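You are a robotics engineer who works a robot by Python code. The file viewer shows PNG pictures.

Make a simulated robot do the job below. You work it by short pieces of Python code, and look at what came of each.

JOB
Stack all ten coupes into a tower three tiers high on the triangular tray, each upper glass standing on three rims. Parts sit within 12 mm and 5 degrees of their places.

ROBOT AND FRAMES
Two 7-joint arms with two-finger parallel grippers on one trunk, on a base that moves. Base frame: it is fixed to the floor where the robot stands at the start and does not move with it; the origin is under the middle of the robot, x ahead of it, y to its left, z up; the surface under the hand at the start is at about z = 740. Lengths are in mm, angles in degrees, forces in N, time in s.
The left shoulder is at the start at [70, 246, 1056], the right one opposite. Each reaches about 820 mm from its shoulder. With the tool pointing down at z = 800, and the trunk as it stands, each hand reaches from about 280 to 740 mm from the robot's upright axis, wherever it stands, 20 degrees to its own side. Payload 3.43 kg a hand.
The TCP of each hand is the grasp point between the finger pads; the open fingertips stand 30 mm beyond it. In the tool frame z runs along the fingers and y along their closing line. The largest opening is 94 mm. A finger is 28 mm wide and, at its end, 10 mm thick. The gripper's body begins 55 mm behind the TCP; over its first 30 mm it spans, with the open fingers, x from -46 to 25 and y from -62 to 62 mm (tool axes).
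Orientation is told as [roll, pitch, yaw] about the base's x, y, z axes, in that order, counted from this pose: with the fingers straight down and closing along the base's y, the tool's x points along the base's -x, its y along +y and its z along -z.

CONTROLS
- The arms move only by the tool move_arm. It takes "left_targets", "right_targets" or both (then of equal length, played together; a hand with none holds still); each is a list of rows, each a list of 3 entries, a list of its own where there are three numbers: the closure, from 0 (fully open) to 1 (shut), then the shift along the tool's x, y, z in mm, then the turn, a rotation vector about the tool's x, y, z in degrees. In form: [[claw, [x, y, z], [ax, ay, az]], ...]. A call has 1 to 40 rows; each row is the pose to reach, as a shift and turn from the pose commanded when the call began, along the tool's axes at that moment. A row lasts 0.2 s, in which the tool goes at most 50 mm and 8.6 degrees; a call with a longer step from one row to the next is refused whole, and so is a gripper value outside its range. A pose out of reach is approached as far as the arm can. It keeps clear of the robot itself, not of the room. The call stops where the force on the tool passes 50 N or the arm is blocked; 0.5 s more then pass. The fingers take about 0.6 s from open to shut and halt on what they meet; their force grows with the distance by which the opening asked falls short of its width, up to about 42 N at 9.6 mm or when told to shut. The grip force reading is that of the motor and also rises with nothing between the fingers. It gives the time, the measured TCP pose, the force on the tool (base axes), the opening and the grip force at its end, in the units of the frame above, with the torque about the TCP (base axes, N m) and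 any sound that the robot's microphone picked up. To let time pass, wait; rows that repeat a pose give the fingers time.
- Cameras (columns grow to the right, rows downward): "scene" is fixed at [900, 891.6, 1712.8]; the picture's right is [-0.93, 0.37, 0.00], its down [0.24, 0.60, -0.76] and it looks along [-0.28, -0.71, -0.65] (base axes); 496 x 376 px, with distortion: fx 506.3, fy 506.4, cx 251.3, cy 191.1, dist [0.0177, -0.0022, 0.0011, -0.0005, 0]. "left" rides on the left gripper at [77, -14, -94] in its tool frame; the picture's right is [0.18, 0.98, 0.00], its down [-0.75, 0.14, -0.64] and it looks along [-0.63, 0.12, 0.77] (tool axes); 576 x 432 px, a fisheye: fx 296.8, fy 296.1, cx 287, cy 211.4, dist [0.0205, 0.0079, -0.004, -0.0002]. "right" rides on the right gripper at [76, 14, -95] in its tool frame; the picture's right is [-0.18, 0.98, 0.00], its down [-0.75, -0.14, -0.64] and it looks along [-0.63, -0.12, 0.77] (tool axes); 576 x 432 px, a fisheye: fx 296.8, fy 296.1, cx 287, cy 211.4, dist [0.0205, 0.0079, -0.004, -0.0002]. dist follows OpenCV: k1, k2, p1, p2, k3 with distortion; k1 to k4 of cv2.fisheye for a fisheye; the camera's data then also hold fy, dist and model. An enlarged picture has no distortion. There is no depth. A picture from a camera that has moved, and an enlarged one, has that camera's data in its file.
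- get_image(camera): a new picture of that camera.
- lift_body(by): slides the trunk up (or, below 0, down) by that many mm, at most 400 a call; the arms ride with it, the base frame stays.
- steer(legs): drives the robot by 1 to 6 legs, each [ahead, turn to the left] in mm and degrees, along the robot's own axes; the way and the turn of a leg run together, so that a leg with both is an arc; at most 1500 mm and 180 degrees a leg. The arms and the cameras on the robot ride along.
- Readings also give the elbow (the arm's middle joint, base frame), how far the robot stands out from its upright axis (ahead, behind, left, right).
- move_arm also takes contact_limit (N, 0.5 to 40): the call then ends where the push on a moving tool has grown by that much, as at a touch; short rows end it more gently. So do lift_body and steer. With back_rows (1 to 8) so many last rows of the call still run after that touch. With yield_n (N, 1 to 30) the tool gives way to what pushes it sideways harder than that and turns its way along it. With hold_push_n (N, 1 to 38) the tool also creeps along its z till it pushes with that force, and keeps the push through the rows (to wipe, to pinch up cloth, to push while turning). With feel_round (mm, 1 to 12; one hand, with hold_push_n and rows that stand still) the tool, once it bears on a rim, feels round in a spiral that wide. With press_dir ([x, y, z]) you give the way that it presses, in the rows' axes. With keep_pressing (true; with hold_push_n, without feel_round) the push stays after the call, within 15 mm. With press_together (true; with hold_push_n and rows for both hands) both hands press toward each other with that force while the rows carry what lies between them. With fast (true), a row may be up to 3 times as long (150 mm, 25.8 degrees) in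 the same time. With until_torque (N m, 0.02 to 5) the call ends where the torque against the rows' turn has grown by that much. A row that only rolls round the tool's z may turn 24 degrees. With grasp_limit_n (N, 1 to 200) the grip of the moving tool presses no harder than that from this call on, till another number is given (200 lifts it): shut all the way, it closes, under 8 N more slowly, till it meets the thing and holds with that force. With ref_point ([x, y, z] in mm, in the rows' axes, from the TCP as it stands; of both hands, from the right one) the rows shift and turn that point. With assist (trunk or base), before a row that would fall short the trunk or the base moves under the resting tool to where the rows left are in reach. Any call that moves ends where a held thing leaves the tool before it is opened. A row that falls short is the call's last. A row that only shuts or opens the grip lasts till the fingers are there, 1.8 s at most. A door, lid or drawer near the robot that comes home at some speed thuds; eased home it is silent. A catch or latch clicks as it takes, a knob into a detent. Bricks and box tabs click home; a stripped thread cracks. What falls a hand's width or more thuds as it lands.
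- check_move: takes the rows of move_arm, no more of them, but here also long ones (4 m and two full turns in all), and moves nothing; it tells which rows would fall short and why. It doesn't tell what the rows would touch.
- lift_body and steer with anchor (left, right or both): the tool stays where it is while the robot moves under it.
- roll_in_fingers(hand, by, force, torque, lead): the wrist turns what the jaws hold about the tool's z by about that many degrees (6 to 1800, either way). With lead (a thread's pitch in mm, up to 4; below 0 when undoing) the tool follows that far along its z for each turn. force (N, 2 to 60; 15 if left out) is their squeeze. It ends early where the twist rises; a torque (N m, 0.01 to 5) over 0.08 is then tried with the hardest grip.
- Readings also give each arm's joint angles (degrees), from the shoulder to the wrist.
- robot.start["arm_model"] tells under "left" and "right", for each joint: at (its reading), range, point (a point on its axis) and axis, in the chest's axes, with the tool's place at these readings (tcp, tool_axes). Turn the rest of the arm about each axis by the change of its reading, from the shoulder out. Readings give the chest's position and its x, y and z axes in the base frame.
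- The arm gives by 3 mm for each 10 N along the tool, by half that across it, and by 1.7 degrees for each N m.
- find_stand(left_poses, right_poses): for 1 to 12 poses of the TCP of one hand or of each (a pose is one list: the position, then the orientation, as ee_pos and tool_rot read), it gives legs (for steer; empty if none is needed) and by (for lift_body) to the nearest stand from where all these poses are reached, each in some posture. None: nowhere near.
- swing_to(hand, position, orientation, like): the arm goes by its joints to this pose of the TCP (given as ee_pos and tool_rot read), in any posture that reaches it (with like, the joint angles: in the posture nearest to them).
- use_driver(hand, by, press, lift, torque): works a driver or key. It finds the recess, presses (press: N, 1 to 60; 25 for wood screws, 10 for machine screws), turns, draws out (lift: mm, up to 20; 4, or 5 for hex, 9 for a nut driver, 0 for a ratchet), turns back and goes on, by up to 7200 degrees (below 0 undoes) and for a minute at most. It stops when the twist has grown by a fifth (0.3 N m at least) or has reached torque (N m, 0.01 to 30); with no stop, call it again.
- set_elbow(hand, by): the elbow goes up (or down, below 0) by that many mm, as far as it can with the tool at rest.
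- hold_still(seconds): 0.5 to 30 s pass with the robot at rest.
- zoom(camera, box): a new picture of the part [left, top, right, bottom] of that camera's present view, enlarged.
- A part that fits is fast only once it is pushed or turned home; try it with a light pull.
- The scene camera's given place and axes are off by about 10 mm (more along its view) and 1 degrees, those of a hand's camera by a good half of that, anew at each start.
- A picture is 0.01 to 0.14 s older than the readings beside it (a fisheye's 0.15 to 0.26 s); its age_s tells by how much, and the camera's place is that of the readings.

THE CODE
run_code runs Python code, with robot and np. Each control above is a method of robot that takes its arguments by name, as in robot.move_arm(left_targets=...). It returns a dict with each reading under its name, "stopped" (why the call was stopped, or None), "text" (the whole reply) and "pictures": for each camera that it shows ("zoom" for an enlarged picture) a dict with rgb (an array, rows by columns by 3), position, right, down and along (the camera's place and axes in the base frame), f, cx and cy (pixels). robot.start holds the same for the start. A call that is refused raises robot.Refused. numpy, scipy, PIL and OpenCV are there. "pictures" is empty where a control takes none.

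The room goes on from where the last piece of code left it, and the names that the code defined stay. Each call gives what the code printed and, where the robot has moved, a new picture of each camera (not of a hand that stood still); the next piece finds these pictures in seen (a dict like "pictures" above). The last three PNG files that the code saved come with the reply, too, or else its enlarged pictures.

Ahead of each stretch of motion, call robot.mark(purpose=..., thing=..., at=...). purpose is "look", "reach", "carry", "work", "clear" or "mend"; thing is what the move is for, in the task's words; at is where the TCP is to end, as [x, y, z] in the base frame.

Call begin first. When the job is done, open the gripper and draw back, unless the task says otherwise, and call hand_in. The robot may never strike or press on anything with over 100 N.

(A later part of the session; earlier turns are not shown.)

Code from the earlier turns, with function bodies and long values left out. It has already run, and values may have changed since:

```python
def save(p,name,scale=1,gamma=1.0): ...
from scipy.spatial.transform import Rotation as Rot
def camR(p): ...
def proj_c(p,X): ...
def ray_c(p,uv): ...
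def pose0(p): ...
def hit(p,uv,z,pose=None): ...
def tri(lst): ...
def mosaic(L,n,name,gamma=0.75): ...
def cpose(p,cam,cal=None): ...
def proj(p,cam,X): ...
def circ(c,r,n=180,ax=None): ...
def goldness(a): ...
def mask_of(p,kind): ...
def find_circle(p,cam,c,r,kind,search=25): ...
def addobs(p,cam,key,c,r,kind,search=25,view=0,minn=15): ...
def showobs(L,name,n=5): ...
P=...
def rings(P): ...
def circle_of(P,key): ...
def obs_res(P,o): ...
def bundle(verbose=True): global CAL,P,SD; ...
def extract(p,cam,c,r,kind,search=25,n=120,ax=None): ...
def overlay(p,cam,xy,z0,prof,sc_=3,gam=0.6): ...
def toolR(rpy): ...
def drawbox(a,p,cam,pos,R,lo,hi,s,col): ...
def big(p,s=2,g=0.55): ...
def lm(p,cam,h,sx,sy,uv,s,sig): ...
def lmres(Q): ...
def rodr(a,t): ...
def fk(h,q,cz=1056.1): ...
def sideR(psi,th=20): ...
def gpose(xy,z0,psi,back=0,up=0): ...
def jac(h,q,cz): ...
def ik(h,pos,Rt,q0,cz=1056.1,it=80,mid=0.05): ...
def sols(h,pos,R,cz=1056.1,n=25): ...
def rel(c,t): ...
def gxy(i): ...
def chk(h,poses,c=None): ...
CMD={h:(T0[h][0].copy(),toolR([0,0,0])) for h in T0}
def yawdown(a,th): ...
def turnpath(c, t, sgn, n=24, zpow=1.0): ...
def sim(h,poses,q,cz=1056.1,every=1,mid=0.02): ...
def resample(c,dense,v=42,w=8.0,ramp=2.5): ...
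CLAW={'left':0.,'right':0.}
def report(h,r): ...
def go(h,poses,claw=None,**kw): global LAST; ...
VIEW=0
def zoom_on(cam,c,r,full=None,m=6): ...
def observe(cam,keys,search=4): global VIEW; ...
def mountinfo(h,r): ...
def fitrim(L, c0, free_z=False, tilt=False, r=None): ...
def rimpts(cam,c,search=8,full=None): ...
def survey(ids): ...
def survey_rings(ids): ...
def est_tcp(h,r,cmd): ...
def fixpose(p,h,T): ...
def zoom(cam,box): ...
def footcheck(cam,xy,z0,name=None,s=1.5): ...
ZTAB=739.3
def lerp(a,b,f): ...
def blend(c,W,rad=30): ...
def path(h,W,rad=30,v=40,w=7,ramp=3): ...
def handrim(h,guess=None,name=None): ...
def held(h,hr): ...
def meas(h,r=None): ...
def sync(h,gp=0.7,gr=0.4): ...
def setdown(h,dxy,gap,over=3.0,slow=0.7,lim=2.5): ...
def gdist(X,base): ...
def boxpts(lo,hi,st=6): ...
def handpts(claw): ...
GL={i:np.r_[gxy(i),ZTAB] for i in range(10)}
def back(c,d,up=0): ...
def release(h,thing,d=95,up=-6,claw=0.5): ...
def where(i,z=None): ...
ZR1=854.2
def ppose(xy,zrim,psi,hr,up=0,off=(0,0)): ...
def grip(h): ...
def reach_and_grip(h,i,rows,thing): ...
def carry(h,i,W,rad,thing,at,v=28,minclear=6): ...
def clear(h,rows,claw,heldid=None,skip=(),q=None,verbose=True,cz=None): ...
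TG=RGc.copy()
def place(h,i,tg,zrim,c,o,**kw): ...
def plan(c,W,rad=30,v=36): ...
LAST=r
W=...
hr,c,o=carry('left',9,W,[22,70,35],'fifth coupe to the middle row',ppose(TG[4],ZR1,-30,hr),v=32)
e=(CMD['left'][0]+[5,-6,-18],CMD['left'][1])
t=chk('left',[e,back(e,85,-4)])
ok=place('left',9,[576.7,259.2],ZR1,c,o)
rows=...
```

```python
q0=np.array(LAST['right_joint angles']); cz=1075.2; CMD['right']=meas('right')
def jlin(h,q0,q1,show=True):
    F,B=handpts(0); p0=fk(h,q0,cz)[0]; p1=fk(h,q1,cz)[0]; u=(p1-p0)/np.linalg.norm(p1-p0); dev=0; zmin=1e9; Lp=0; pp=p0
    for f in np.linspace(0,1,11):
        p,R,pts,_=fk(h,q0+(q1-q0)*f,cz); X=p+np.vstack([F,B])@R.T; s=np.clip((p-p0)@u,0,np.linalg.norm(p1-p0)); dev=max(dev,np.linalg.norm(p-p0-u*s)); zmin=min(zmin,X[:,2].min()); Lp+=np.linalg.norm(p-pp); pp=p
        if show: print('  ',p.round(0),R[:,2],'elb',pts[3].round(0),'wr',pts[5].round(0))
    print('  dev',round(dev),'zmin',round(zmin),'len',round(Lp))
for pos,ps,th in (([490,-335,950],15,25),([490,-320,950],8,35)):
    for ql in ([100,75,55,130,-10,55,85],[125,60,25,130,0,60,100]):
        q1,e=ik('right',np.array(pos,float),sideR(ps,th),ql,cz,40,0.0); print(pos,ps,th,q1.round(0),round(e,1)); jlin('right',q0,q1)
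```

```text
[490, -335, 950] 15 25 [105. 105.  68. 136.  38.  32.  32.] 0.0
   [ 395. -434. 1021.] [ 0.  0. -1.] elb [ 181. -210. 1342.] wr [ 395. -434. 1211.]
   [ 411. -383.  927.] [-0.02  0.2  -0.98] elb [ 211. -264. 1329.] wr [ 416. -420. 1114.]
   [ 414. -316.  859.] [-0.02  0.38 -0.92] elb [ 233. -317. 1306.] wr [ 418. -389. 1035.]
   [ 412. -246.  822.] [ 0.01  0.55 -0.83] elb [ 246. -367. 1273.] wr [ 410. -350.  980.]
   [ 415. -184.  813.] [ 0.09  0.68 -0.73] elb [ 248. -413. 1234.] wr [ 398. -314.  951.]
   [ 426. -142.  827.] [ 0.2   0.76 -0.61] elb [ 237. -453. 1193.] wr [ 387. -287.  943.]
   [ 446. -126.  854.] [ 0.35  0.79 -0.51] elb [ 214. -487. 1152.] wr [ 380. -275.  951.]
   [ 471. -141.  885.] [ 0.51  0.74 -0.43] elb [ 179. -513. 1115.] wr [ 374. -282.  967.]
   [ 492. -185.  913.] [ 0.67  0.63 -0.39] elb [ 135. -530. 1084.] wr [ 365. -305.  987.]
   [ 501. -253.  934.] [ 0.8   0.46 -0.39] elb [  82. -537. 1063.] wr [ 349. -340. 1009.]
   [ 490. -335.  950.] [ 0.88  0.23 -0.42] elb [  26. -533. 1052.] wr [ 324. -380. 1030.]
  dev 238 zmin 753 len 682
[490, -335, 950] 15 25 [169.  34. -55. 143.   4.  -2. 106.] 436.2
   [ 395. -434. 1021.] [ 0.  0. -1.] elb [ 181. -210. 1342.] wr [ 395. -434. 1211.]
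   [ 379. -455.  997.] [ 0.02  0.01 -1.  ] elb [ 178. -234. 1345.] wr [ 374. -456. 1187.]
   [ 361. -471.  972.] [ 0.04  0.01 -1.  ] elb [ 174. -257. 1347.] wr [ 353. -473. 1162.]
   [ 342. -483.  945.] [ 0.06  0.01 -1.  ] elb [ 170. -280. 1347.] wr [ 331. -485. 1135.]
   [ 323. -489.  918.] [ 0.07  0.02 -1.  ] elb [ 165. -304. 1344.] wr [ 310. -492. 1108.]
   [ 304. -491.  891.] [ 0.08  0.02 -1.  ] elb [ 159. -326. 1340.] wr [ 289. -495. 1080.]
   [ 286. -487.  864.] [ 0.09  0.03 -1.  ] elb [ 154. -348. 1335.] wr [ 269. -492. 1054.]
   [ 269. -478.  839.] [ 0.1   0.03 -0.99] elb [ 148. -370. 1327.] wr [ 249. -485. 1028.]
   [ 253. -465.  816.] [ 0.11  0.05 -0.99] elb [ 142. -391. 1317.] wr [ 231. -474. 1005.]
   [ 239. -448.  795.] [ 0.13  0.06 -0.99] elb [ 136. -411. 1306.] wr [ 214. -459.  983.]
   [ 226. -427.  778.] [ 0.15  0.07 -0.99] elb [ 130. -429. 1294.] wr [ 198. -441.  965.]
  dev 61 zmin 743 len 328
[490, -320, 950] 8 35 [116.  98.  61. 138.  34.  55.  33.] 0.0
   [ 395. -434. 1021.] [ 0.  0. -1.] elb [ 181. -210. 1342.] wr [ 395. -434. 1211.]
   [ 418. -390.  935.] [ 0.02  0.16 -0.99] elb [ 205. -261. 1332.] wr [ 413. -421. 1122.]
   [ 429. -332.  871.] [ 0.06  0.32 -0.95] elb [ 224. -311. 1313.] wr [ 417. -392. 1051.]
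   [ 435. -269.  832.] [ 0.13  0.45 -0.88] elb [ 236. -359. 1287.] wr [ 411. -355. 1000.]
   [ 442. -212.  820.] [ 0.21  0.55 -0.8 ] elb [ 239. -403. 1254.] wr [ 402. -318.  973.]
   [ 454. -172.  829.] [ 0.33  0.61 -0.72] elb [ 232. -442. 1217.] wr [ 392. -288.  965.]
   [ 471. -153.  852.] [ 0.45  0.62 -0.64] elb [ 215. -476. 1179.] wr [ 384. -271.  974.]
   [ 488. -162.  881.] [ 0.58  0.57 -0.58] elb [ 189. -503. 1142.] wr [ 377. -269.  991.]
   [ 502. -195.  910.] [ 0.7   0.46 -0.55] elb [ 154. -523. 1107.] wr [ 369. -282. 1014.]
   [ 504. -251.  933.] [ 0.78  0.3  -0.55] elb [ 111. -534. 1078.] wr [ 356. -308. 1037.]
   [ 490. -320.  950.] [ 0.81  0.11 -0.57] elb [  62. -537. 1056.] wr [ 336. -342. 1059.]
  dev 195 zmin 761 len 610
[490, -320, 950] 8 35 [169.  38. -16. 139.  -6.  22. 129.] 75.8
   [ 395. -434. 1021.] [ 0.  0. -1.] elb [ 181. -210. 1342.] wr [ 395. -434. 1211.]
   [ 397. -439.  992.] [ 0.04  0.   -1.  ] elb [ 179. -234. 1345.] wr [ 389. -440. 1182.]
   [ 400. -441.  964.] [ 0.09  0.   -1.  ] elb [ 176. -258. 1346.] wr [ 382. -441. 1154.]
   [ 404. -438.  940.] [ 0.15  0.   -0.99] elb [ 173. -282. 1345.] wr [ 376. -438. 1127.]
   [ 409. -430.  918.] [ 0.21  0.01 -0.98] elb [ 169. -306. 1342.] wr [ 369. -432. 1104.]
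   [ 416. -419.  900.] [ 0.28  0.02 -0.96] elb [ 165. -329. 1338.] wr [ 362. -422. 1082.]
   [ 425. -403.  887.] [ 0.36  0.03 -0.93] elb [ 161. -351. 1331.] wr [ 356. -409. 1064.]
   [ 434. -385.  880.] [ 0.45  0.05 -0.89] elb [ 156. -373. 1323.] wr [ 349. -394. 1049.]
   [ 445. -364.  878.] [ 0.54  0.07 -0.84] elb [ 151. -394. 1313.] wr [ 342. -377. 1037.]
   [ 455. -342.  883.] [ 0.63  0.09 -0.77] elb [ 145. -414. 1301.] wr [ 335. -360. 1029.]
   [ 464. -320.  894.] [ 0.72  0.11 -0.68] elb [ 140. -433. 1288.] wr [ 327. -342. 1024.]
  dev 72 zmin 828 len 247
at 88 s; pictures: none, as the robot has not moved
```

```python
from scipy.optimize import minimize
pre6=gpose(gxy(6),ZTAB,2,100,0)
def swingcost(q1,q3min,show=False):
    Ps=np.array([fk('right',q0+(q1-q0)*f,cz)[0] for f in np.linspace(0,1,9)]); p,R,pts,_=fk('right',q1,cz)
    Lp=np.linalg.norm(np.diff(Ps,axis=0),axis=1).sum(); rest=np.linalg.norm(p-pre6[0]); ang=np.degrees(Rot.from_matrix(R.T@pre6[1]).magnitude())
    dip=max(0,min(Ps[0,2],Ps[-1,2])-35-Ps[:,2].min())+max(0,940-Ps[:,2].min())+max(0,975-p[2])
    if show: print('len',round(Lp),'rest',round(rest),'ang',round(ang),'dip',round(dip),p.round(0))
    return Lp+rest+2*ang+8*dip
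for q3min in (10,30,50):
    s=minimize(swingcost,[120,60,q3min+5,115,0,55,100],args=(q3min,),method='SLSQP',bounds=[(60,165),(0,120),(q3min,90),(40,135),(-60,60),(30,100),(30,150)],options=dict(maxiter=150,eps=0.05))
    print(q3min,s.x.round(0)); swingcost(s.x,q3min,True); jlin('right',q0,s.x,q3min==30)
    c0=fk('right',s.x,cz)[:2]; rows=plan(c0,[pre6,gpose(gxy(6),ZTAB,2)]); qe=clear('right',rows,.5,q=s.x); print(fk('right',qe,cz)[2][3])
```

```text
10 [164.  18.  10. 135.  42.  55. 101.]
len 243 rest 164 ang 30 dip 0 [ 506. -294.  975.]
  dev 58 zmin 883 len 243
rows 12 clear [(('fing', 6), (11.9, 8)), (('body', 6), (17.0, 11)), (('neck', 6), (51.5, 11)), (('fore', 7), (55.0, 11))]
   qend [110.  52.  23. 113. -41.  63. 123.] margin [  7.  43. 124.   4. 118.  90.  48.] min|q6| 56.0 maxstep [ 9.  7.  7.  7. 18.  5.  5.]
[ 254.28 -468.38 1112.24]
30 [158.   2.  30. 121.  60.  91.  84.]
len 382 rest 242 ang 49 dip 0 [ 505. -223. 1039.]
   [ 395. -434. 1021.] [ 0.  0. -1.] elb [ 181. -210. 1342.] wr [ 395. -434. 1211.]
   [ 451. -410. 1000.] [ 0.19 -0.03 -0.98] elb [ 185. -214. 1341.] wr [ 414. -405. 1187.]
   [ 500. -384.  989.] [ 0.37 -0.06 -0.93] elb [ 189. -217. 1340.] wr [ 430. -373. 1165.]
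   [ 540. -357.  985.] [ 0.52 -0.1  -0.85] elb [ 192. -221. 1338.] wr [ 440. -338. 1146.]
   [ 569. -330.  987.] [ 0.65 -0.15 -0.75] elb [ 194. -224. 1337.] wr [ 446. -302. 1129.]
   [ 586. -306.  994.] [ 0.73 -0.22 -0.65] elb [ 197. -227. 1337.] wr [ 448. -265. 1117.]
   [ 592. -285. 1003.] [ 0.78 -0.3  -0.55] elb [ 199. -229. 1336.] wr [ 445. -227. 1107.]
   [ 587. -266. 1013.] [ 0.79 -0.4  -0.47] elb [ 200. -232. 1335.] wr [ 437. -189. 1102.]
   [ 570. -250. 1022.] [ 0.76 -0.51 -0.41] elb [ 201. -235. 1335.] wr [ 426. -153. 1100.]
   [ 542. -236. 1031.] [ 0.69 -0.62 -0.37] elb [ 202. -239. 1335.] wr [ 411. -118. 1101.]
   [ 505. -223. 1039.] [ 0.6  -0.72 -0.35] elb [ 202. -242. 1335.] wr [ 392.  -86. 1106.]
  dev 118 zmin 929 len 382
rows 14 clear [(('fing', 6), (11.9, 12)), (('body', 6), (17.0, 13)), (('neck', 6), (51.5, 13)), (('fore', 7), (58.6, 13))]
   qend [113.  46.  17. 113. -41.  66. 129.] margin [ 13.  27. 116.   3. 107.  72.  41.] min|q6| 66.0 maxstep [ 6.  6.  7.  7. 17.  5.  8.]
[ 271.15 -449.22 1130.13]
50 [121.  21.  50.  76.  60. 100.  31.]
len 461 rest 241 ang 59 dip 0 [ 639. -243.  975.]
  dev 73 zmin 905 len 463
rows 15 clear [(('fing', 6), (-6.1, 7)), (('body', 6), (17.0, 14)), (('fore', 7), (49.1, 14)), (('neck', 6), (51.5, 14))]
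   qend [ 97.  64.  41. 113. -41.  57. 112.] margin [ 46.  46.  97.  10. 105.  65.  60.] min|q6| 57.0 maxstep [ 6.  8.  3. 10. 16.  6. 12.]
[ 217.74 -496.88 1069.79]
at 88 s; pictures: none, as the robot has not moved
```

```python
rows=path('left',[(np.array([435,415,850.]),sideR(0))],v=30,w=6,ramp=3)
clear('left',rows,.5); t=chk('left',rows); print(t); assert t=='every row is in reach' and clear.min>15
robot.mark(purpose='clear',thing='left hand away from the tray',at=rows[-1][0].tolist())
go('left',rows,np.linspace(.5,0,len(rows)+2)[2:].clip(0,1).tolist() if False else [0.5]*3+[0.0]*(len(rows)-3)); sync('left')
q0=np.array(LAST['right_joint angles'])
for q1 in ([164,18,10,135,42,55,101],[155,28,22,130,42,65,88],[148,40,32,127,35,72,80]):
    q1=np.array(q1,float); swingcost(q1,0,True); jlin('right',q0,q1,False)
    c0=fk('right',q1,cz)[:2]; rows=plan(c0,[pre6,gpose(gxy(6),ZTAB,2)]); qe=clear('right',rows,.5,q=q1); print(fk('right',qe,cz)[2][3])
c=gpose(gxy(6),ZTAB,2); q=qe
for nm,t in (('r2',gpose(TG[2],743,35)),('pre7',gpose(gxy(7),ZTAB,-25,70,-12)),('g7',gpose(gxy(7),ZTAB,-25)),('C',gpose([632,250],855,32)),('g2',gpose(gxy(2),ZTAB,5)),('A',gpose([615,155],855,25)),('g3',gpose(gxy(3),ZTAB,-8)),('B',gpose([541,217],855,30)),('g4',gpose(gxy(4),ZTAB,-28)),('top',gpose([596,207],967,30))):
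    qs=np.array(sim('right',plan(c,[t]),q,cz,0,0.0)); q=qs[-1]; c=t; print(nm,q.round(0),fk('right',q,cz)[2][3].round(0),'max q4',qs[:,3].max().round(0),'max q7',qs[:,6].max().round(0))
```

```text
rows 9 clear [(('fing', 9), (30.4, 0))]
   qend [ 88. 114.  58. 135. -37.  28.  98.] margin [ 73.  33.  89.   9.  77. 136.  20.] min|q6| 14.0 maxstep [ 3.  4.  3.  3. 13.  3. 14.]
every row is in reach
left t 90.0 stop None pos [436.2 414.9 849.1] err [ 1.2 -0.1 -0.9] rerr [0.21 0.1  0.16] F [-0.4, 0.6, 0.6] gap 94.2 0.0
   q [84.7, 112.6, 60.0, 134.4, -39.4, 29.5, 100.3] elbow [-21.5, 523.1, 1070.6] chest [0.2, 0.1, 1075.1] ["left joints allow a turn about the tool's z of: [300.0, -170.0]"]
len 243 rest 163 ang 30 dip 1 [ 505. -295.  974.]
  dev 58 zmin 882 len 243
rows 12 clear [(('fing', 6), (11.9, 8)), (('body', 6), (17.0, 11)), (('neck', 6), (51.5, 11)), (('fore', 7), (55.1, 11))]
   qend [110.  52.  23. 113. -41.  63. 123.] margin [  7.  43. 124.   4. 118.  90.  48.] min|q6| 57.0 maxstep [ 9.  6.  7.  7. 18.  4.  5.]
[ 254.73 -467.93 1112.73]
len 308 rest 172 ang 28 dip 38 [ 525. -253.  970.]
  dev 75 zmin 862 len 308
rows 12 clear [(('fing', 6), (11.9, 10)), (('body', 6), (17.0, 11)), (('neck', 6), (51.5, 11)), (('fore', 7), (52.8, 11))]
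   qend [106.  56.  28. 113. -41.  61. 119.] margin [ 16.  53. 119.   5. 118.  93.  52.] min|q6| 61.0 maxstep [10.  7.  9.  7. 18.  3.  5.]
[ 241.89 -479.9  1098.36]
len 366 rest 201 ang 23 dip 86 [ 546. -240.  989.]
  dev 97 zmin 846 len 367
rows 13 clear [(('fing', 6), (11.9, 9)), (('body', 6), (17.0, 12)), (('fore', 7), (51.1, 12)), (('neck', 6), (51.5, 12))]
   qend [102.  60.  34. 113. -41.  59. 116.] margin [ 23.  65. 113.   6. 119.  91.  56.] min|q6| 59.0 maxstep [ 8.  8.  6.  7. 13.  4.  8.]
[ 230.33 -488.88 1084.93]
r2 [ 82.  -9.  59.  86. -20.  69.  95.] [ 346. -174. 1020.] max q4 118.0 max q7 115.0
pre7 [127.  42. -29. 140. -61. 113. 135.] [ 248. -452. 1177.] max q4 143.0 max q7 135.0
g7 [128.  43. -24. 129. -50.  97. 143.] [ 249. -451. 1179.] max q4 139.0 max q7 143.0
C [ 97. -18.  58.  59.  14.  41.  95.] [ 337. -133. 1092.] max q4 137.0 max q7 143.0
g2 [ 85.  15.  51.  57.  -9.  38. 116.] [ 353. -297. 1033.] max q4 71.0 max q7 116.0
A [104.  -3.  57.  85.   4.  57. 100.] [ 353. -205. 1128.] max q4 85.0 max q7 116.0
g3 [ 95.  37.  40.  80. -18.  49. 122.] [ 313. -406. 1075.] max q4 96.0 max q7 122.0
B [103. -10.  60.  88.   3.  64.  96.] [ 347. -172. 1125.] max q4 102.0 max q7 122.0
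g4 [100.  51.  30.  77. -15.  49. 127.] [ 266. -461. 1085.] max q4 113.0 max q7 127.0
top [117.  -6.  63.  83.  24.  50.  90.] [ 331. -188. 1191.] max q4 112.0 max q7 127.0
at 90 s; pictures: scene, left
```

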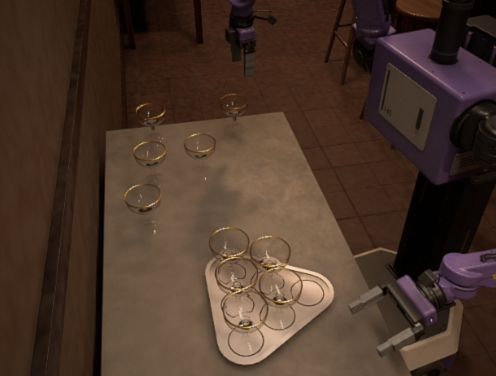

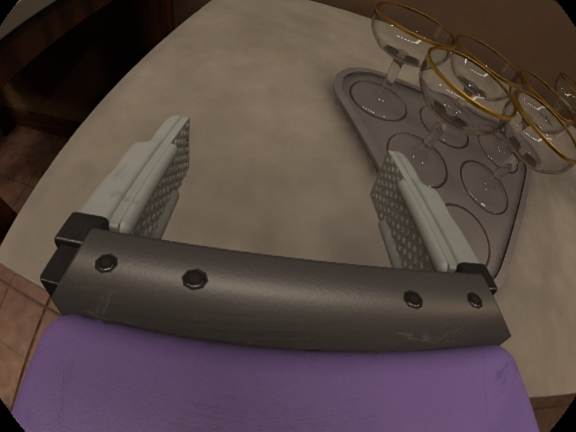

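```python
q1=np.array([163,19,11,132,40,57,102.]); swingcost(q1,0,True); jlin('right',q0,q1)
p1,R1=fk('right',q1,cz)[:2]; rpy=Rot.from_matrix(R1@np.diag([-1.,1,-1])).as_euler('xyz',degrees=True); print(p1,rpy)
robot.mark(purpose='reach',thing='sixth coupe',at=gpose(gxy(6),ZTAB,0)[0].tolist())
try:
    r=robot.swing_to(hand='right',position=p1.tolist(),orientation=rpy.tolist(),like=q1.tolist()); LAST=r; CMD['right']=(p1,R1); report('right',r); sync('right')
except robot.Refused as e: print('refused',e)
```

```text
len 254 rest 183 ang 29 dip 8 [ 525. -296.  990.]
   [ 395. -434. 1021.] [ 0. -0. -1.] elb [ 181. -210. 1342.] wr [ 395. -434. 1211.]
   [ 427. -421.  995.] [ 0.13 -0.   -0.99] elb [ 183. -223. 1343.] wr [ 402. -421. 1183.]
   [ 456. -406.  974.] [ 0.25 -0.01 -0.97] elb [ 184. -236. 1343.] wr [ 408. -404. 1158.]
   [ 481. -389.  960.] [ 0.37 -0.02 -0.93] elb [ 184. -249. 1343.] wr [ 412. -384. 1136.]
   [ 502. -372.  951.] [ 0.47 -0.05 -0.88] elb [ 184. -262. 1342.] wr [ 413. -363. 1118.]
   [ 519. -355.  947.] [ 0.56 -0.08 -0.82] elb [ 184. -274. 1341.] wr [ 412. -340. 1104.]
   [ 531. -340.  949.] [ 0.64 -0.13 -0.76] elb [ 184. -287. 1340.] wr [ 410. -315. 1093.]
   [ 537. -326.  955.] [ 0.7  -0.18 -0.69] elb [ 183. -299. 1338.] wr [ 405. -291. 1086.]
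   [ 539. -313.  964.] [ 0.74 -0.25 -0.63] elb [ 182. -311. 1336.] wr [ 398. -267. 1083.]
   [ 534. -303.  976.] [ 0.76 -0.32 -0.57] elb [ 180. -323. 1333.] wr [ 390. -243. 1084.]
   [ 525. -296.  990.] [ 0.76 -0.39 -0.51] elb [ 178. -335. 1330.] wr [ 379. -221. 1087.]
  dev 62 zmin 888 len 255
[ 524.72 -295.77  990.05] [  24.19   56.03 -178.8 ]
right t 93.1 stop None pos [ 524.5 -296.6  989.7] err [-0.22 -0.83 -0.35] rerr [ 0.16 -0.27 -0.16] F [0.9, 0.1, -0.7] gap 94.0 0.0
   q [162.3, 21.2, 11.9, 132.1, 38.7, 59.2, 100.5] elbow [181.1, -344.3, 1324.0] chest [0.2, 0.0, 1075.2] []
at 93 s; pictures: scene, right
```

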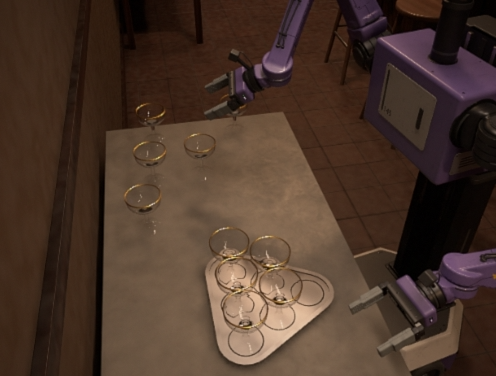

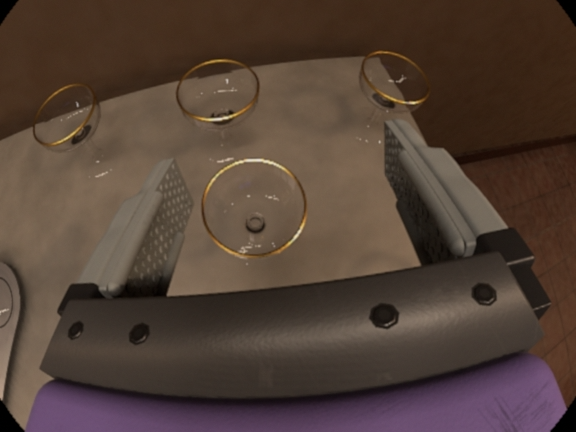

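```python
L=observe('right',[('g',6),('g',3),('g',2),('g',4)],6); old={i:gxy(i).copy() for i in (2,3,4,6,7)}; Pold={k:v.copy() for k,v in P.items()}
bundle(False); print(P['right'],P['scene'],P['zg'],P['tray'],P[('v','right',VIEW)]); print({i:gxy(i)-old[i] for i in old})
for i in old: GL[i][:2]=gxy(i)
rows=path('right',[gpose(gxy(6),ZTAB,-3,112,45),gpose(gxy(6),ZTAB,0,100,-14),gpose(gxy(6),ZTAB,0)],[40,30],v=32,w=5,ramp=4)
q=clear('right',rows,.5); print(chk('right',rows+[gpose(gxy(6),ZTAB,0,0,36),gpose([440,60],743,20,0,36),gpose(TG[2],743,30,50,30),gpose(TG[2],743,30)]))
```

```text
right ('g', 6) (70, 2.1) 0.56
right ('g', 3) (105, 2.3) 1.23
right ('g', 2) (108, 2.9) 2.02
right ('g', 4) (111, 2.8) 0.57
its 2 cost 281.6
[ 0.51  3.76 12.18  0.51  0.61  0.11] [ 5.6   1.09 24.73 -0.03 -0.14 -0.08] [850.65] [596.23 206.25 -69.94  96.24] [ 0.17  0.16 -0.16 -0.08  0.14  0.14]
{2: array([-0.01, -0.04]), 3: array([ 0.  , -0.13]), 4: array([-0.28,  0.14]), 6: array([ 0.01, -0.17]), 7: array([-0.02, -0.22])}
rows 14 clear [(('fing', 6), (11.9, 13)), (('body', 6), (17.0, 13)), (('neck', 6), (51.5, 13)), (('fore', 7), (59.7, 13))]
   qend [108.  53.  25. 113. -40.  65. 121.] margin [  8.  46. 122.   1. 116.  84.  50.] min|q6| 61.0 maxstep [ 9.  5.  6.  6. 15.  4.  4.]
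every row is in reach
at 93 s; pictures: scene, 263_zoom.png, 264_zoom.png, 265_zoom.png
```

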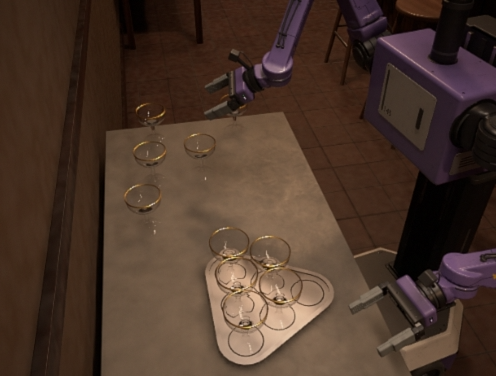

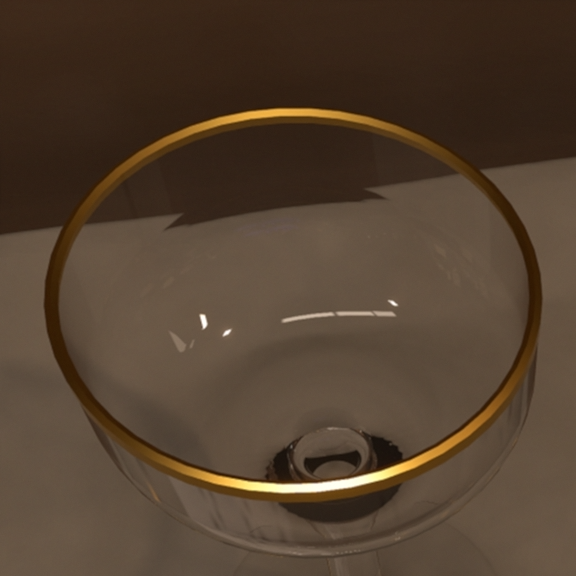

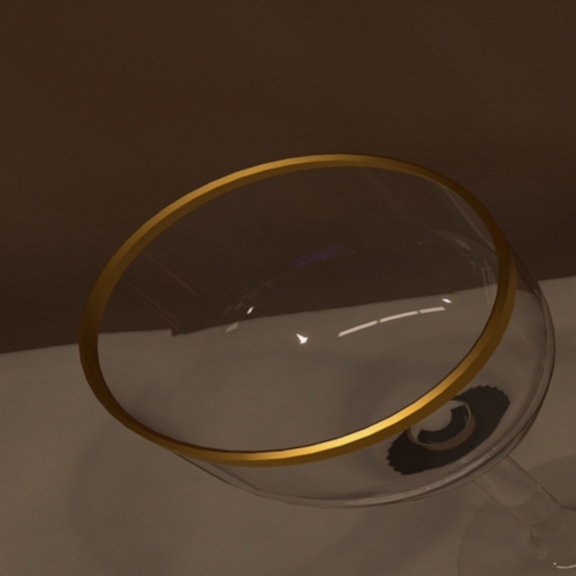

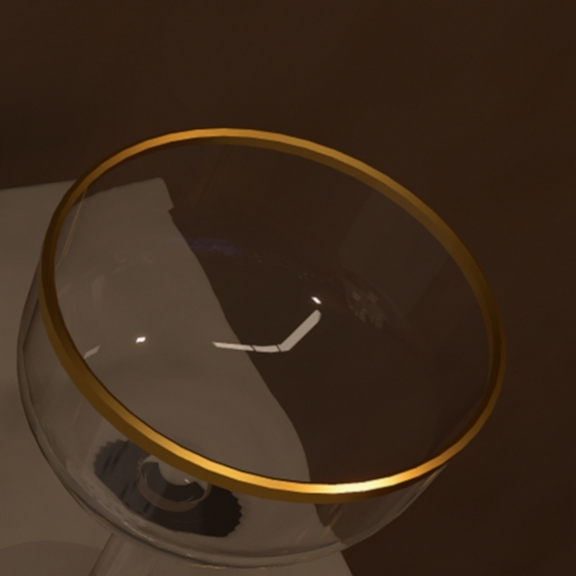

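```python
rows=path('right',[(np.array([492,-322,925.]),sideR(4,24)),gpose(gxy(6),ZTAB,12,108,35),gpose(gxy(6),ZTAB,6,98,-14),gpose(gxy(6),ZTAB,2)],[30,30,30],v=30,w=6.5,ramp=4)
q=clear('right',rows,.5); t=chk('right',rows); print(t)
F,B=handpts(.5); print([round(gdist(p+F@R.T,GL[6]).min()) for p,R in rows])
assert t=='every row is in reach' and clear.min>10
CLAW['right']=0.5
hr=reach_and_grip('right',6,rows,'sixth coupe'); where(6)
```

```text
rows 16 clear [(('fing', 6), (11.9, 15)), (('body', 6), (17.0, 15)), (('neck', 6), (51.5, 15)), (('body', 7), (56.0, 8))]
   qend [169. 140. -12. 113. -13.  37.  34.] margin [  1.   7. 122.   4. 112. 104.  49.] min|q6| 37.0 maxstep [13. 29. 10.  5. 18. 10. 31.]
every row is in reach
[102, 97, 90, 79, 68, 56, 41, 38, 36, 36, 32, 21, 16, 13, 12, 12]
right t 96.7 stop None pos [ 564.5 -304.5  781.9] err [-0.21  0.47  0.47] rerr [-0.05  0.4   0.01] F [0.7, 0.9, 0.4] gap 47.4 0.1
   q [110.1, 51.7, 22.1, 113.1, -41.2, 62.9, 123.8] elbow [255.6, -466.4, 1115.5] chest [0.2, 0.0, 1075.2] ["right joints allow a turn about the tool's z of: [60.0, -200.0]"]
handrim (level frame: ahead,left,up from TCP) [17.01  0.95 68.44] lean [-0.07 -0.54] n 111 rms 0.14
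right t 99.3 stop None pos [ 565.  -304.7  781.5] err [ 0.58 -0.29  0.04] rerr [-0.14  0.06 -0.01] F [-0.8, 0.2, -0.1] gap 11.9 16.7
   q [110.0, 51.7, 22.1, 112.9, -41.3, 62.9, 123.8] elbow [257.1, -465.9, 1115.8] chest [0.1, 0.0, 1075.2] ["right joints allow a turn about the tool's z of: [60.0, -200.0]"]
handrim (level frame: ahead,left,up from TCP) [15.17  0.23 69.06] lean [-0.26 -0.38] n 112 rms 0.14
glass 6 [ 578.28 -305.12  850.5 ] moved [-0.51 -0.64] lean [-0.28  0.29] 78 0.18
at 99 s; pictures: scene, right, 274_zoom.png
```

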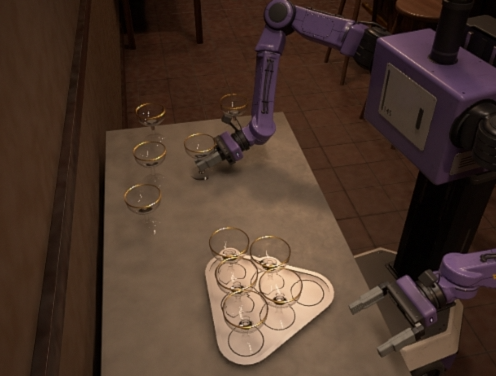

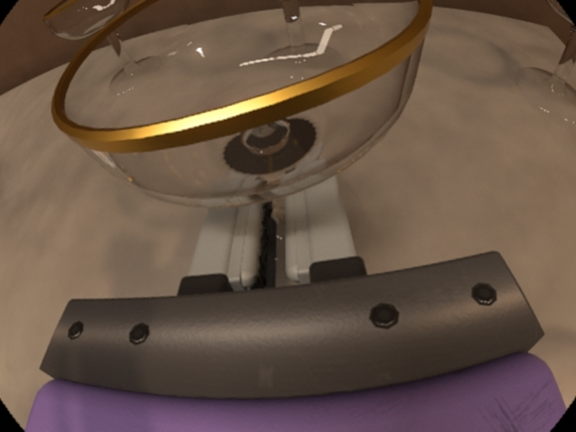

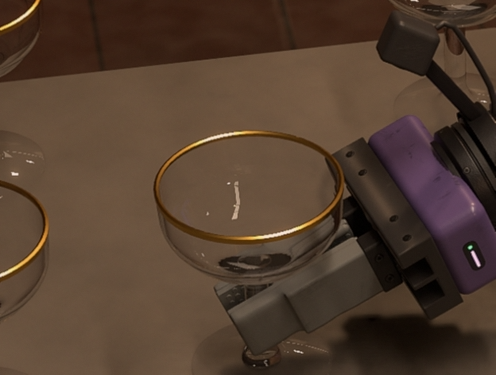

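```python
def sim(h,poses,q,cz=1056.1,every=1,mid=0.0):
    qs=[]
    for i,(p,R) in enumerate(poses):
        q,e=ik(h,p,R,q,cz,15,mid); qs.append(q)
        if every and (i%every==0 or i==len(poses)-1): print(i,p.round(0),q.round(0),round(e,1),'elb',fk(h,q,cz)[2][3].round(0))
    return qs
tg=TG[2]+[-0.8,0.7]
W=[back(CMD['right'],0,38),ppose([470,-20],ZR1,20,hr,36),ppose([428,200],ZR1,34,hr,34),ppose(tg,ZR1,35,hr,15,(-7,-1))]
hr,c,o=carry('right',6,W,[22,100,40],'sixth coupe to the near corner ring',ppose(tg,ZR1,35,hr),v=32); print(tg)
```

```text
rows 23 clear [(('held', 8), (9.2, 22)), (('held', 9), (14.0, 22)), (('fing', 8), (44.2, 22)), (('fing', 9), (49.5, 22)), (('held', 3), (52.5, 0)), (('body', 8), (56.2, 22)), (('fore', 7), (56.9, 0))]
   qend [ 87. -10.  57.  89. -17.  71.  97.] margin [ 52.  13.  90.  15. 123.  72.  49.] min|q6| 61.0 maxstep [4. 4. 3. 6. 2. 5. 2.]
every row is in reach
right t 104.3 stop None pos [467.8 215.8 800.6] err [ 1.   -0.52  0.46] rerr [ 0.12 -0.28 -0.29] F [0.4, 0.0, -1.2] gap 11.9 16.8
   q [86.6, -10.2, 57.4, 89.5, -17.4, 71.1, 96.6] elbow [349.2, -169.5, 1042.3] chest [0.4, 0.4, 1075.0] ["right joints allow a turn about the tool's z of: [140.0, -50.0]"]
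handrim (level frame: ahead,left,up from TCP) [15.01  0.07 69.27] lean [-0.46 -0.1 ] n 61 rms 0.13
rim by hand [479.46 224.04 869.6 ] by scene at that z (array([479.02, 223.56, 869.6 ]), array([0., 0.]), np.float64(0.18285502693184322)) 70
   free (array([479.  , 223.55, 869.6 ]), array([-0.43, -0.14]), np.float64(0.12302856567434273))
[486.1 226.2]
at 104 s; pictures: scene, right, 280_zoom.png
```

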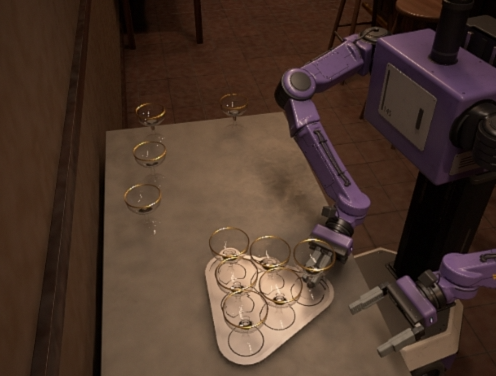

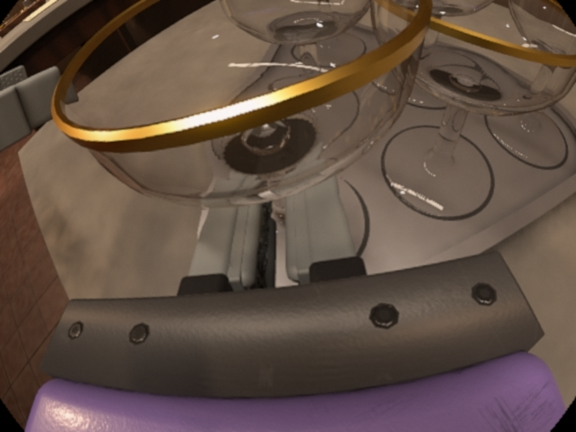

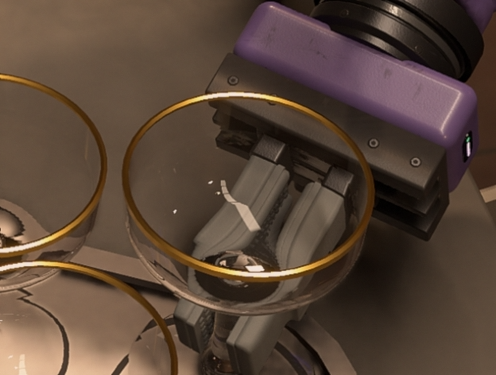

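```python
ok=place('right',6,tg,ZR1,c,o); assert ok
release('right','sixth coupe',90)
for i,k in ((5,0),(8,1),(6,2),(1,3),(9,4),(0,5)):
    cc=where(i)
    if cc is not None: GL[i][:2]=cc[:2]; print('    off ring',cc[:2]-rings(P)[k])
where(2)
rows=path('right',[(np.array([440,40,812.]),sideR(24)),gpose(gxy(2),ZTAB,8,235,-52),gpose(gxy(2),ZTAB,2,95,-14),gpose(gxy(2),ZTAB,2)],[70,90,28],v=42,ramp=4)
clear('right',rows,.5); print(chk('right',rows))
```

```text
right t 106.6 stop stopped in row 9 (right hand): the force on the tool changed by as much as was asked; the commanded pose now lies on the row's line, as far along as the tool got pos [473.6 218.4 787.2] err [-0.69  0.19  5.57] rerr [-0.13  0.06 -0.21] F [0.1, 0.2, -1.6] gap 11.9 17.0
   q [84.3, -11.2, 56.7, 85.9, -17.7, 69.0, 97.4] elbow [343.9, -164.6, 1032.7] chest [0.3, 0.3, 1074.9] ["right joints allow a turn about the tool's z of: [130.0, -50.0]", "stopped in row 9 (right hand): the force on the tool changed by as much as was asked; the commanded pose now lies on the row's line, as far along as the tool got"]
handrim (level frame: ahead,left,up from TCP) [14.93  0.12 69.05] lean [ 0.09 -0.44] n 76 rms 0.21
rim by hand [485.55 227.23 855.09] by scene at that z (array([485.67, 227.77, 855.09]), array([0., 0.]), np.float64(0.13541775629276945)) 65
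   free (array([485.64, 227.77, 855.09]), array([-0.27,  0.05]), np.float64(0.11743930333068626))
glass 6 [485.25 227.08 854.2 ] moved [-0.3  -0.15] lean [-0.19  0.13] 67 0.13
off target [-0.84  0.87] z 0.9
right t 107.2 stop None pos [473.6 218.  786.9] err [ 0.22 -0.5   0.83] rerr [-0.13  0.21  0.12] F [0.4, -0.1, 0.3] gap 46.9 0.1
   q [84.3, -11.2, 56.7, 85.9, -17.7, 69.0, 97.4] elbow [344.3, -167.3, 1032.0] chest [0.2, 0.3, 1075.0] ["right joints allow a turn about the tool's z of: [130.0, -50.0]"]
right t 109.0 stop None pos [404.4 172.6 811.4] err [0.43 2.46 0.61] rerr [-0.13  0.21  0.12] F [-0.2, 1.0, -0.2] gap 46.9 0.1
   q [91.4, -6.4, 55.1, 107.4, -22.4, 85.8, 95.2] elbow [353.7, -190.3, 1068.0] chest [0.2, 0.3, 1075.0] ["right joints allow a turn about the tool's z of: [160.0, -60.0]"]
glass 5 [634.88 103.46 854.2 ] moved [0.09 0.01] lean [0.08 0.19] 85 0.13
    off ring [0.54 1.6 ]
glass 8 [558.9  164.76 854.2 ] moved [-0.05 -0.06] lean [-0.05  0.07] 82 0.1
    off ring [-1.65  1.11]
glass 6 [485.95 227.63 854.2 ] moved [0.7  0.56] lean [-0.08  0.19] 81 0.21
    off ring [-0.81  2.2 ]
glass 1 [651.52 197.69 854.2 ] moved [-0.07 -0.06] lean [0.09 0.42] 72 0.28
    off ring [0.56 1.04]
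glass 9 [576.55 261.17 854.2 ] moved [-0.13 -0.02] lean [0.09 0.27] 66 0.13
    off ring [-0.62  2.72]
glass 0 [667.78 290.4  854.2 ] moved [-0.07 -0.03] lean [0.13 0.21] 71 0.12
    off ring [ 0.2  -1.06]
glass 2 [ 783.32 -134.52  850.5 ] moved [ 0.06 -0.26] lean [0.09 0.18] 83 0.13
rows 18 clear [(('fing', 2), (11.9, 17)), (('body', 2), (17.0, 17)), (('fing', 6), (32.8, 0)), (('neck', 2), (51.5, 17))]
   qend [ 86.  13.  49.  56.  -6.  41. 115.] margin [ 65.  17.  92.  20. 132.  71.  57.] min|q6| 41.0 maxstep [ 4.  5.  3. 11.  5.  7.  2.]
every row is in reach
at 109 s; pictures: scene, right, 299_zoom.png, 301_zoom.png, 303_zoom.png
```

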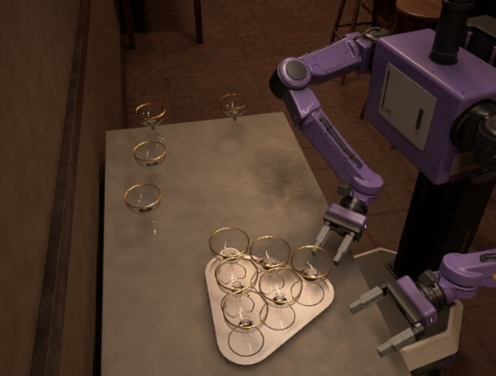

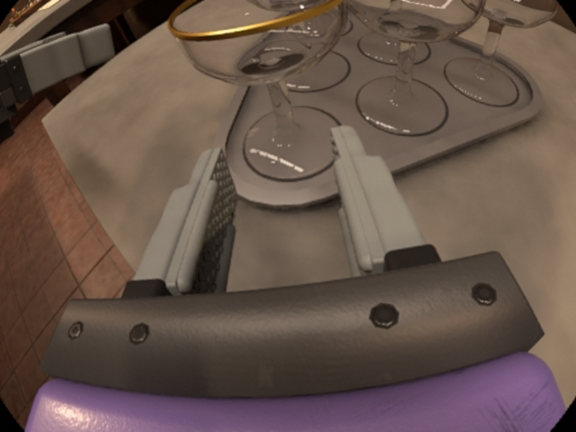

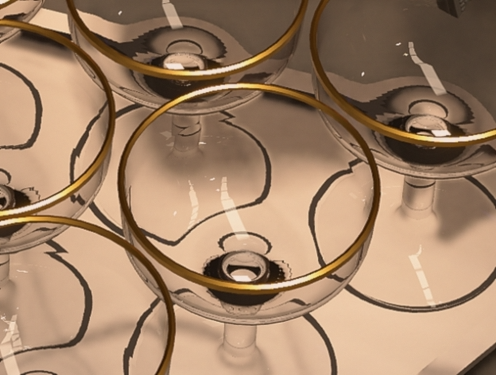

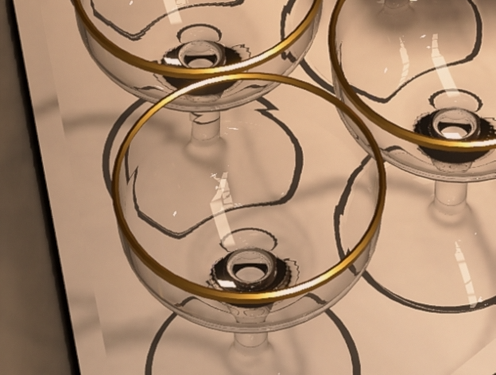

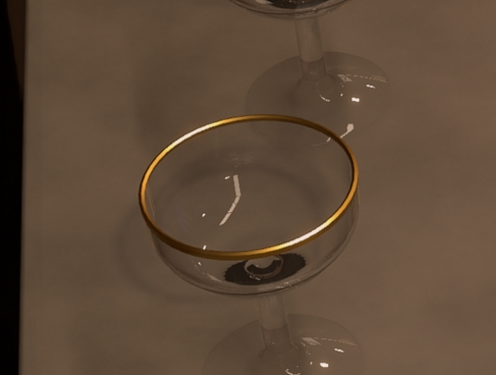

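```python
hr=reach_and_grip('right',2,rows,'seventh coupe')
ZR2=ZR1+112.2; ZR3=ZR2+112.2
cen=lambda ids: np.mean([GL[i][:2] for i in ids],0)
TC,TA,TB=cen([1,9,0]),cen([5,8,1]),cen([8,6,9]); print(TC,TA,TB)
W=[back(CMD['right'],0,60),ppose([735,-40],ZR2,12,hr,42),ppose(TC,ZR2,32,hr,38),ppose(TC,ZR2,32,hr,11)]
hr,c,o=carry('right',2,W,[30,50,25],'seventh coupe onto three rims, far corner of the second tier',ppose(TC,ZR2,32,hr),v=30)
def stereo(c,o=None):
    o=o or rimpts('scene',c,5); ol=rimpts('left',c,5); print('left pts',len(ol[2]))
    if len(ol[2])>20: s=fitrim([o,ol],c,True,True); print('stereo',s); return s
stereo(c,o)
```

```text
right t 113.0 stop None pos [ 770.3 -136.3  781.3] err [ 1.13 -1.54 -0.13] rerr [-0.09 -0.2   0.12] F [0.1, -0.4, -0.3] gap 46.9 0.0
   q [85.4, 12.8, 49.5, 55.8, -6.4, 40.4, 114.9] elbow [353.7, -291.1, 1035.1] chest [0.2, 0.2, 1075.3] ["right joints allow a turn about the tool's z of: [130.0, -350.0]"]
handrim (level frame: ahead,left,up from TCP) [15.77  2.3  68.68] lean [ 0.12 -0.51] n 127 rms 0.14
right t 115.5 stop None pos [ 770.1 -135.2  781.6] err [0.19 0.57 0.6 ] rerr [0.04 0.06 0.15] F [0.9, -0.2, 1.4] gap 11.7 17.7
   q [85.4, 12.7, 49.5, 55.7, -6.3, 40.3, 114.9] elbow [355.5, -288.8, 1032.5] chest [0.1, 0.1, 1075.3] ["right joints allow a turn about the tool's z of: [130.0, -350.0]"]
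handrim (level frame: ahead,left,up from TCP) [13.66  0.18 69.47] lean [ 0.13 -0.28] n 125 rms 0.15
[631.95 249.75] [615.1 155.3] [540.47 217.85]
rows 22 clear [(('held', 1), (10.3, 21)), (('held', 0), (10.3, 21)), (('held', 9), (10.3, 21)), (('fing', 1), (29.0, 21)), (('fing', 0), (29.0, 21)), (('body', 8), (29.7, 21)), (('body', 9), (29.7, 21)), (('fing', 9), (30.6, 21))]
   qend [ 99. -18.  57.  60.  16.  40.  95.] margin [ 61.   5.  89.  55. 144. 118.  58.] min|q6| 40.0 maxstep [4. 4. 1. 5. 3. 1. 2.]
every row is in reach
right t 120.4 stop None pos [620.2 241.4 907.8] err [-0.26 -0.96 -0.13] rerr [ 0.22 -0.1  -0.02] F [0.2, 0.4, -1.3] gap 11.7 17.3
   q [97.5, -17.1, 59.5, 60.5, 14.3, 41.7, 93.1] elbow [339.7, -136.6, 1095.4] chest [0.4, 0.3, 1075.6] ["right joints allow a turn about the tool's z of: [140.0, -30.0]"]
handrim (level frame: ahead,left,up from TCP) [12.88  0.47 69.89] lean [-0.28  0.51] n 84 rms 0.08
rim by hand [630.69 248.64 977.53] by scene at that z (array([631.8 , 248.01, 977.53]), array([0., 0.]), np.float64(0.11219559241233229)) 69
   free (array([631.81, 248.02, 977.53]), array([0.08, 0.02]), np.float64(0.11012474174300996))
left pts 0
at 120 s; pictures: scene, right, 314_zoom.png
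```

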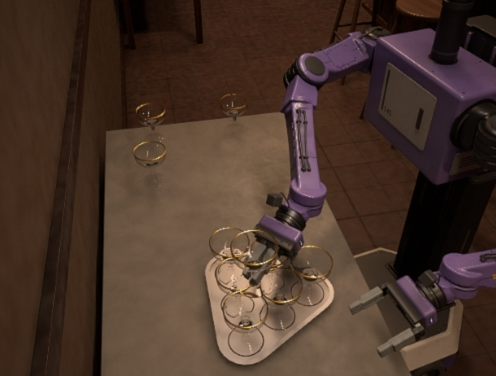

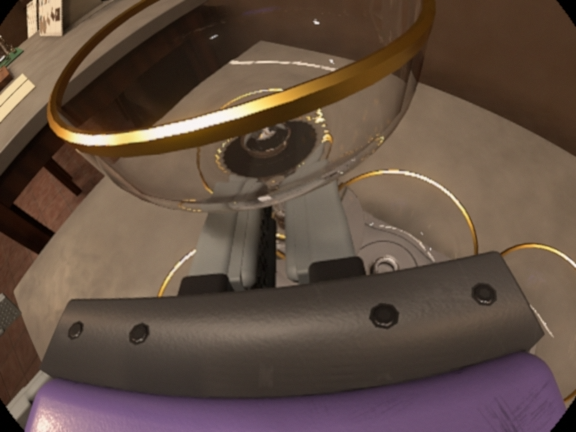

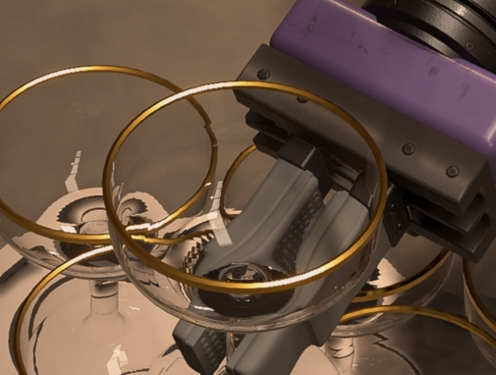

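```python
def setdown(h,dxy,gap,over=3.0,slow=0.7,lim=2.5):
    c=CMD[h]; zs=[]; z=0
    while z<gap+over:
        z+=max(slow,min(3.5,(gap-2.5-z)*0.5)); zs.append(z)
    zf=max(gap-3.5,1)
    rows=[(c[0]+np.r_[np.array(dxy)*min(1,z/zf),-z],c[1]) for z in zs]
    r=go(h,rows,contact_limit=lim); sync(h,1,.4); return r
ok=place('right',2,TC,ZR2,c,o,slow=0.45,lim=2.2,over=2.5); print(ok)
save(zoom('scene',[205,220,315,305]),'a.png',2,.7); save(zoom('left',[360,0,560,130]),'b.png',1.5,.7)
```

```text
right t 124.0 stop stopped in row 16 (right hand): the force on the tool changed by as much as was asked; the commanded pose now lies on the row's line, as far along as the tool got pos [620.1 242.8 898. ] err [-0.6  -0.56  4.16] rerr [ 0.14 -0.04 -0.  ] F [0.3, 0.4, 1.0] gap 11.7 17.5
   q [95.9, -17.7, 59.1, 59.3, 13.0, 41.6, 93.8] elbow [335.5, -135.5, 1091.0] chest [0.1, 0.3, 1075.6] ["right joints allow a turn about the tool's z of: [140.0, -30.0]", "stopped in row 16 (right hand): the force on the tool changed by as much as was asked; the commanded pose now lies on the row's line, as far along as the tool got"]
handrim (level frame: ahead,left,up from TCP) [12.87  0.48 69.89] lean [-0.28  0.54] n 85 rms 0.11
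rim by hand [630.45 249.86 967.2 ] by scene at that z (array([631.28, 249.59, 967.2 ]), array([0., 0.]), np.float64(0.10831717103516346)) 66
   free (array([631.29, 249.59, 967.2 ]), array([ 0.11, -0.03]), np.float64(0.10555970354854033))
glass 2 [630.98 248.87 966.4 ] moved [ 0.53 -0.99] lean [0.15 0.08] 68 0.11
off target [-0.97 -0.88] z 0.8
True
at 124 s; pictures: scene, right, a.png, b.png
```

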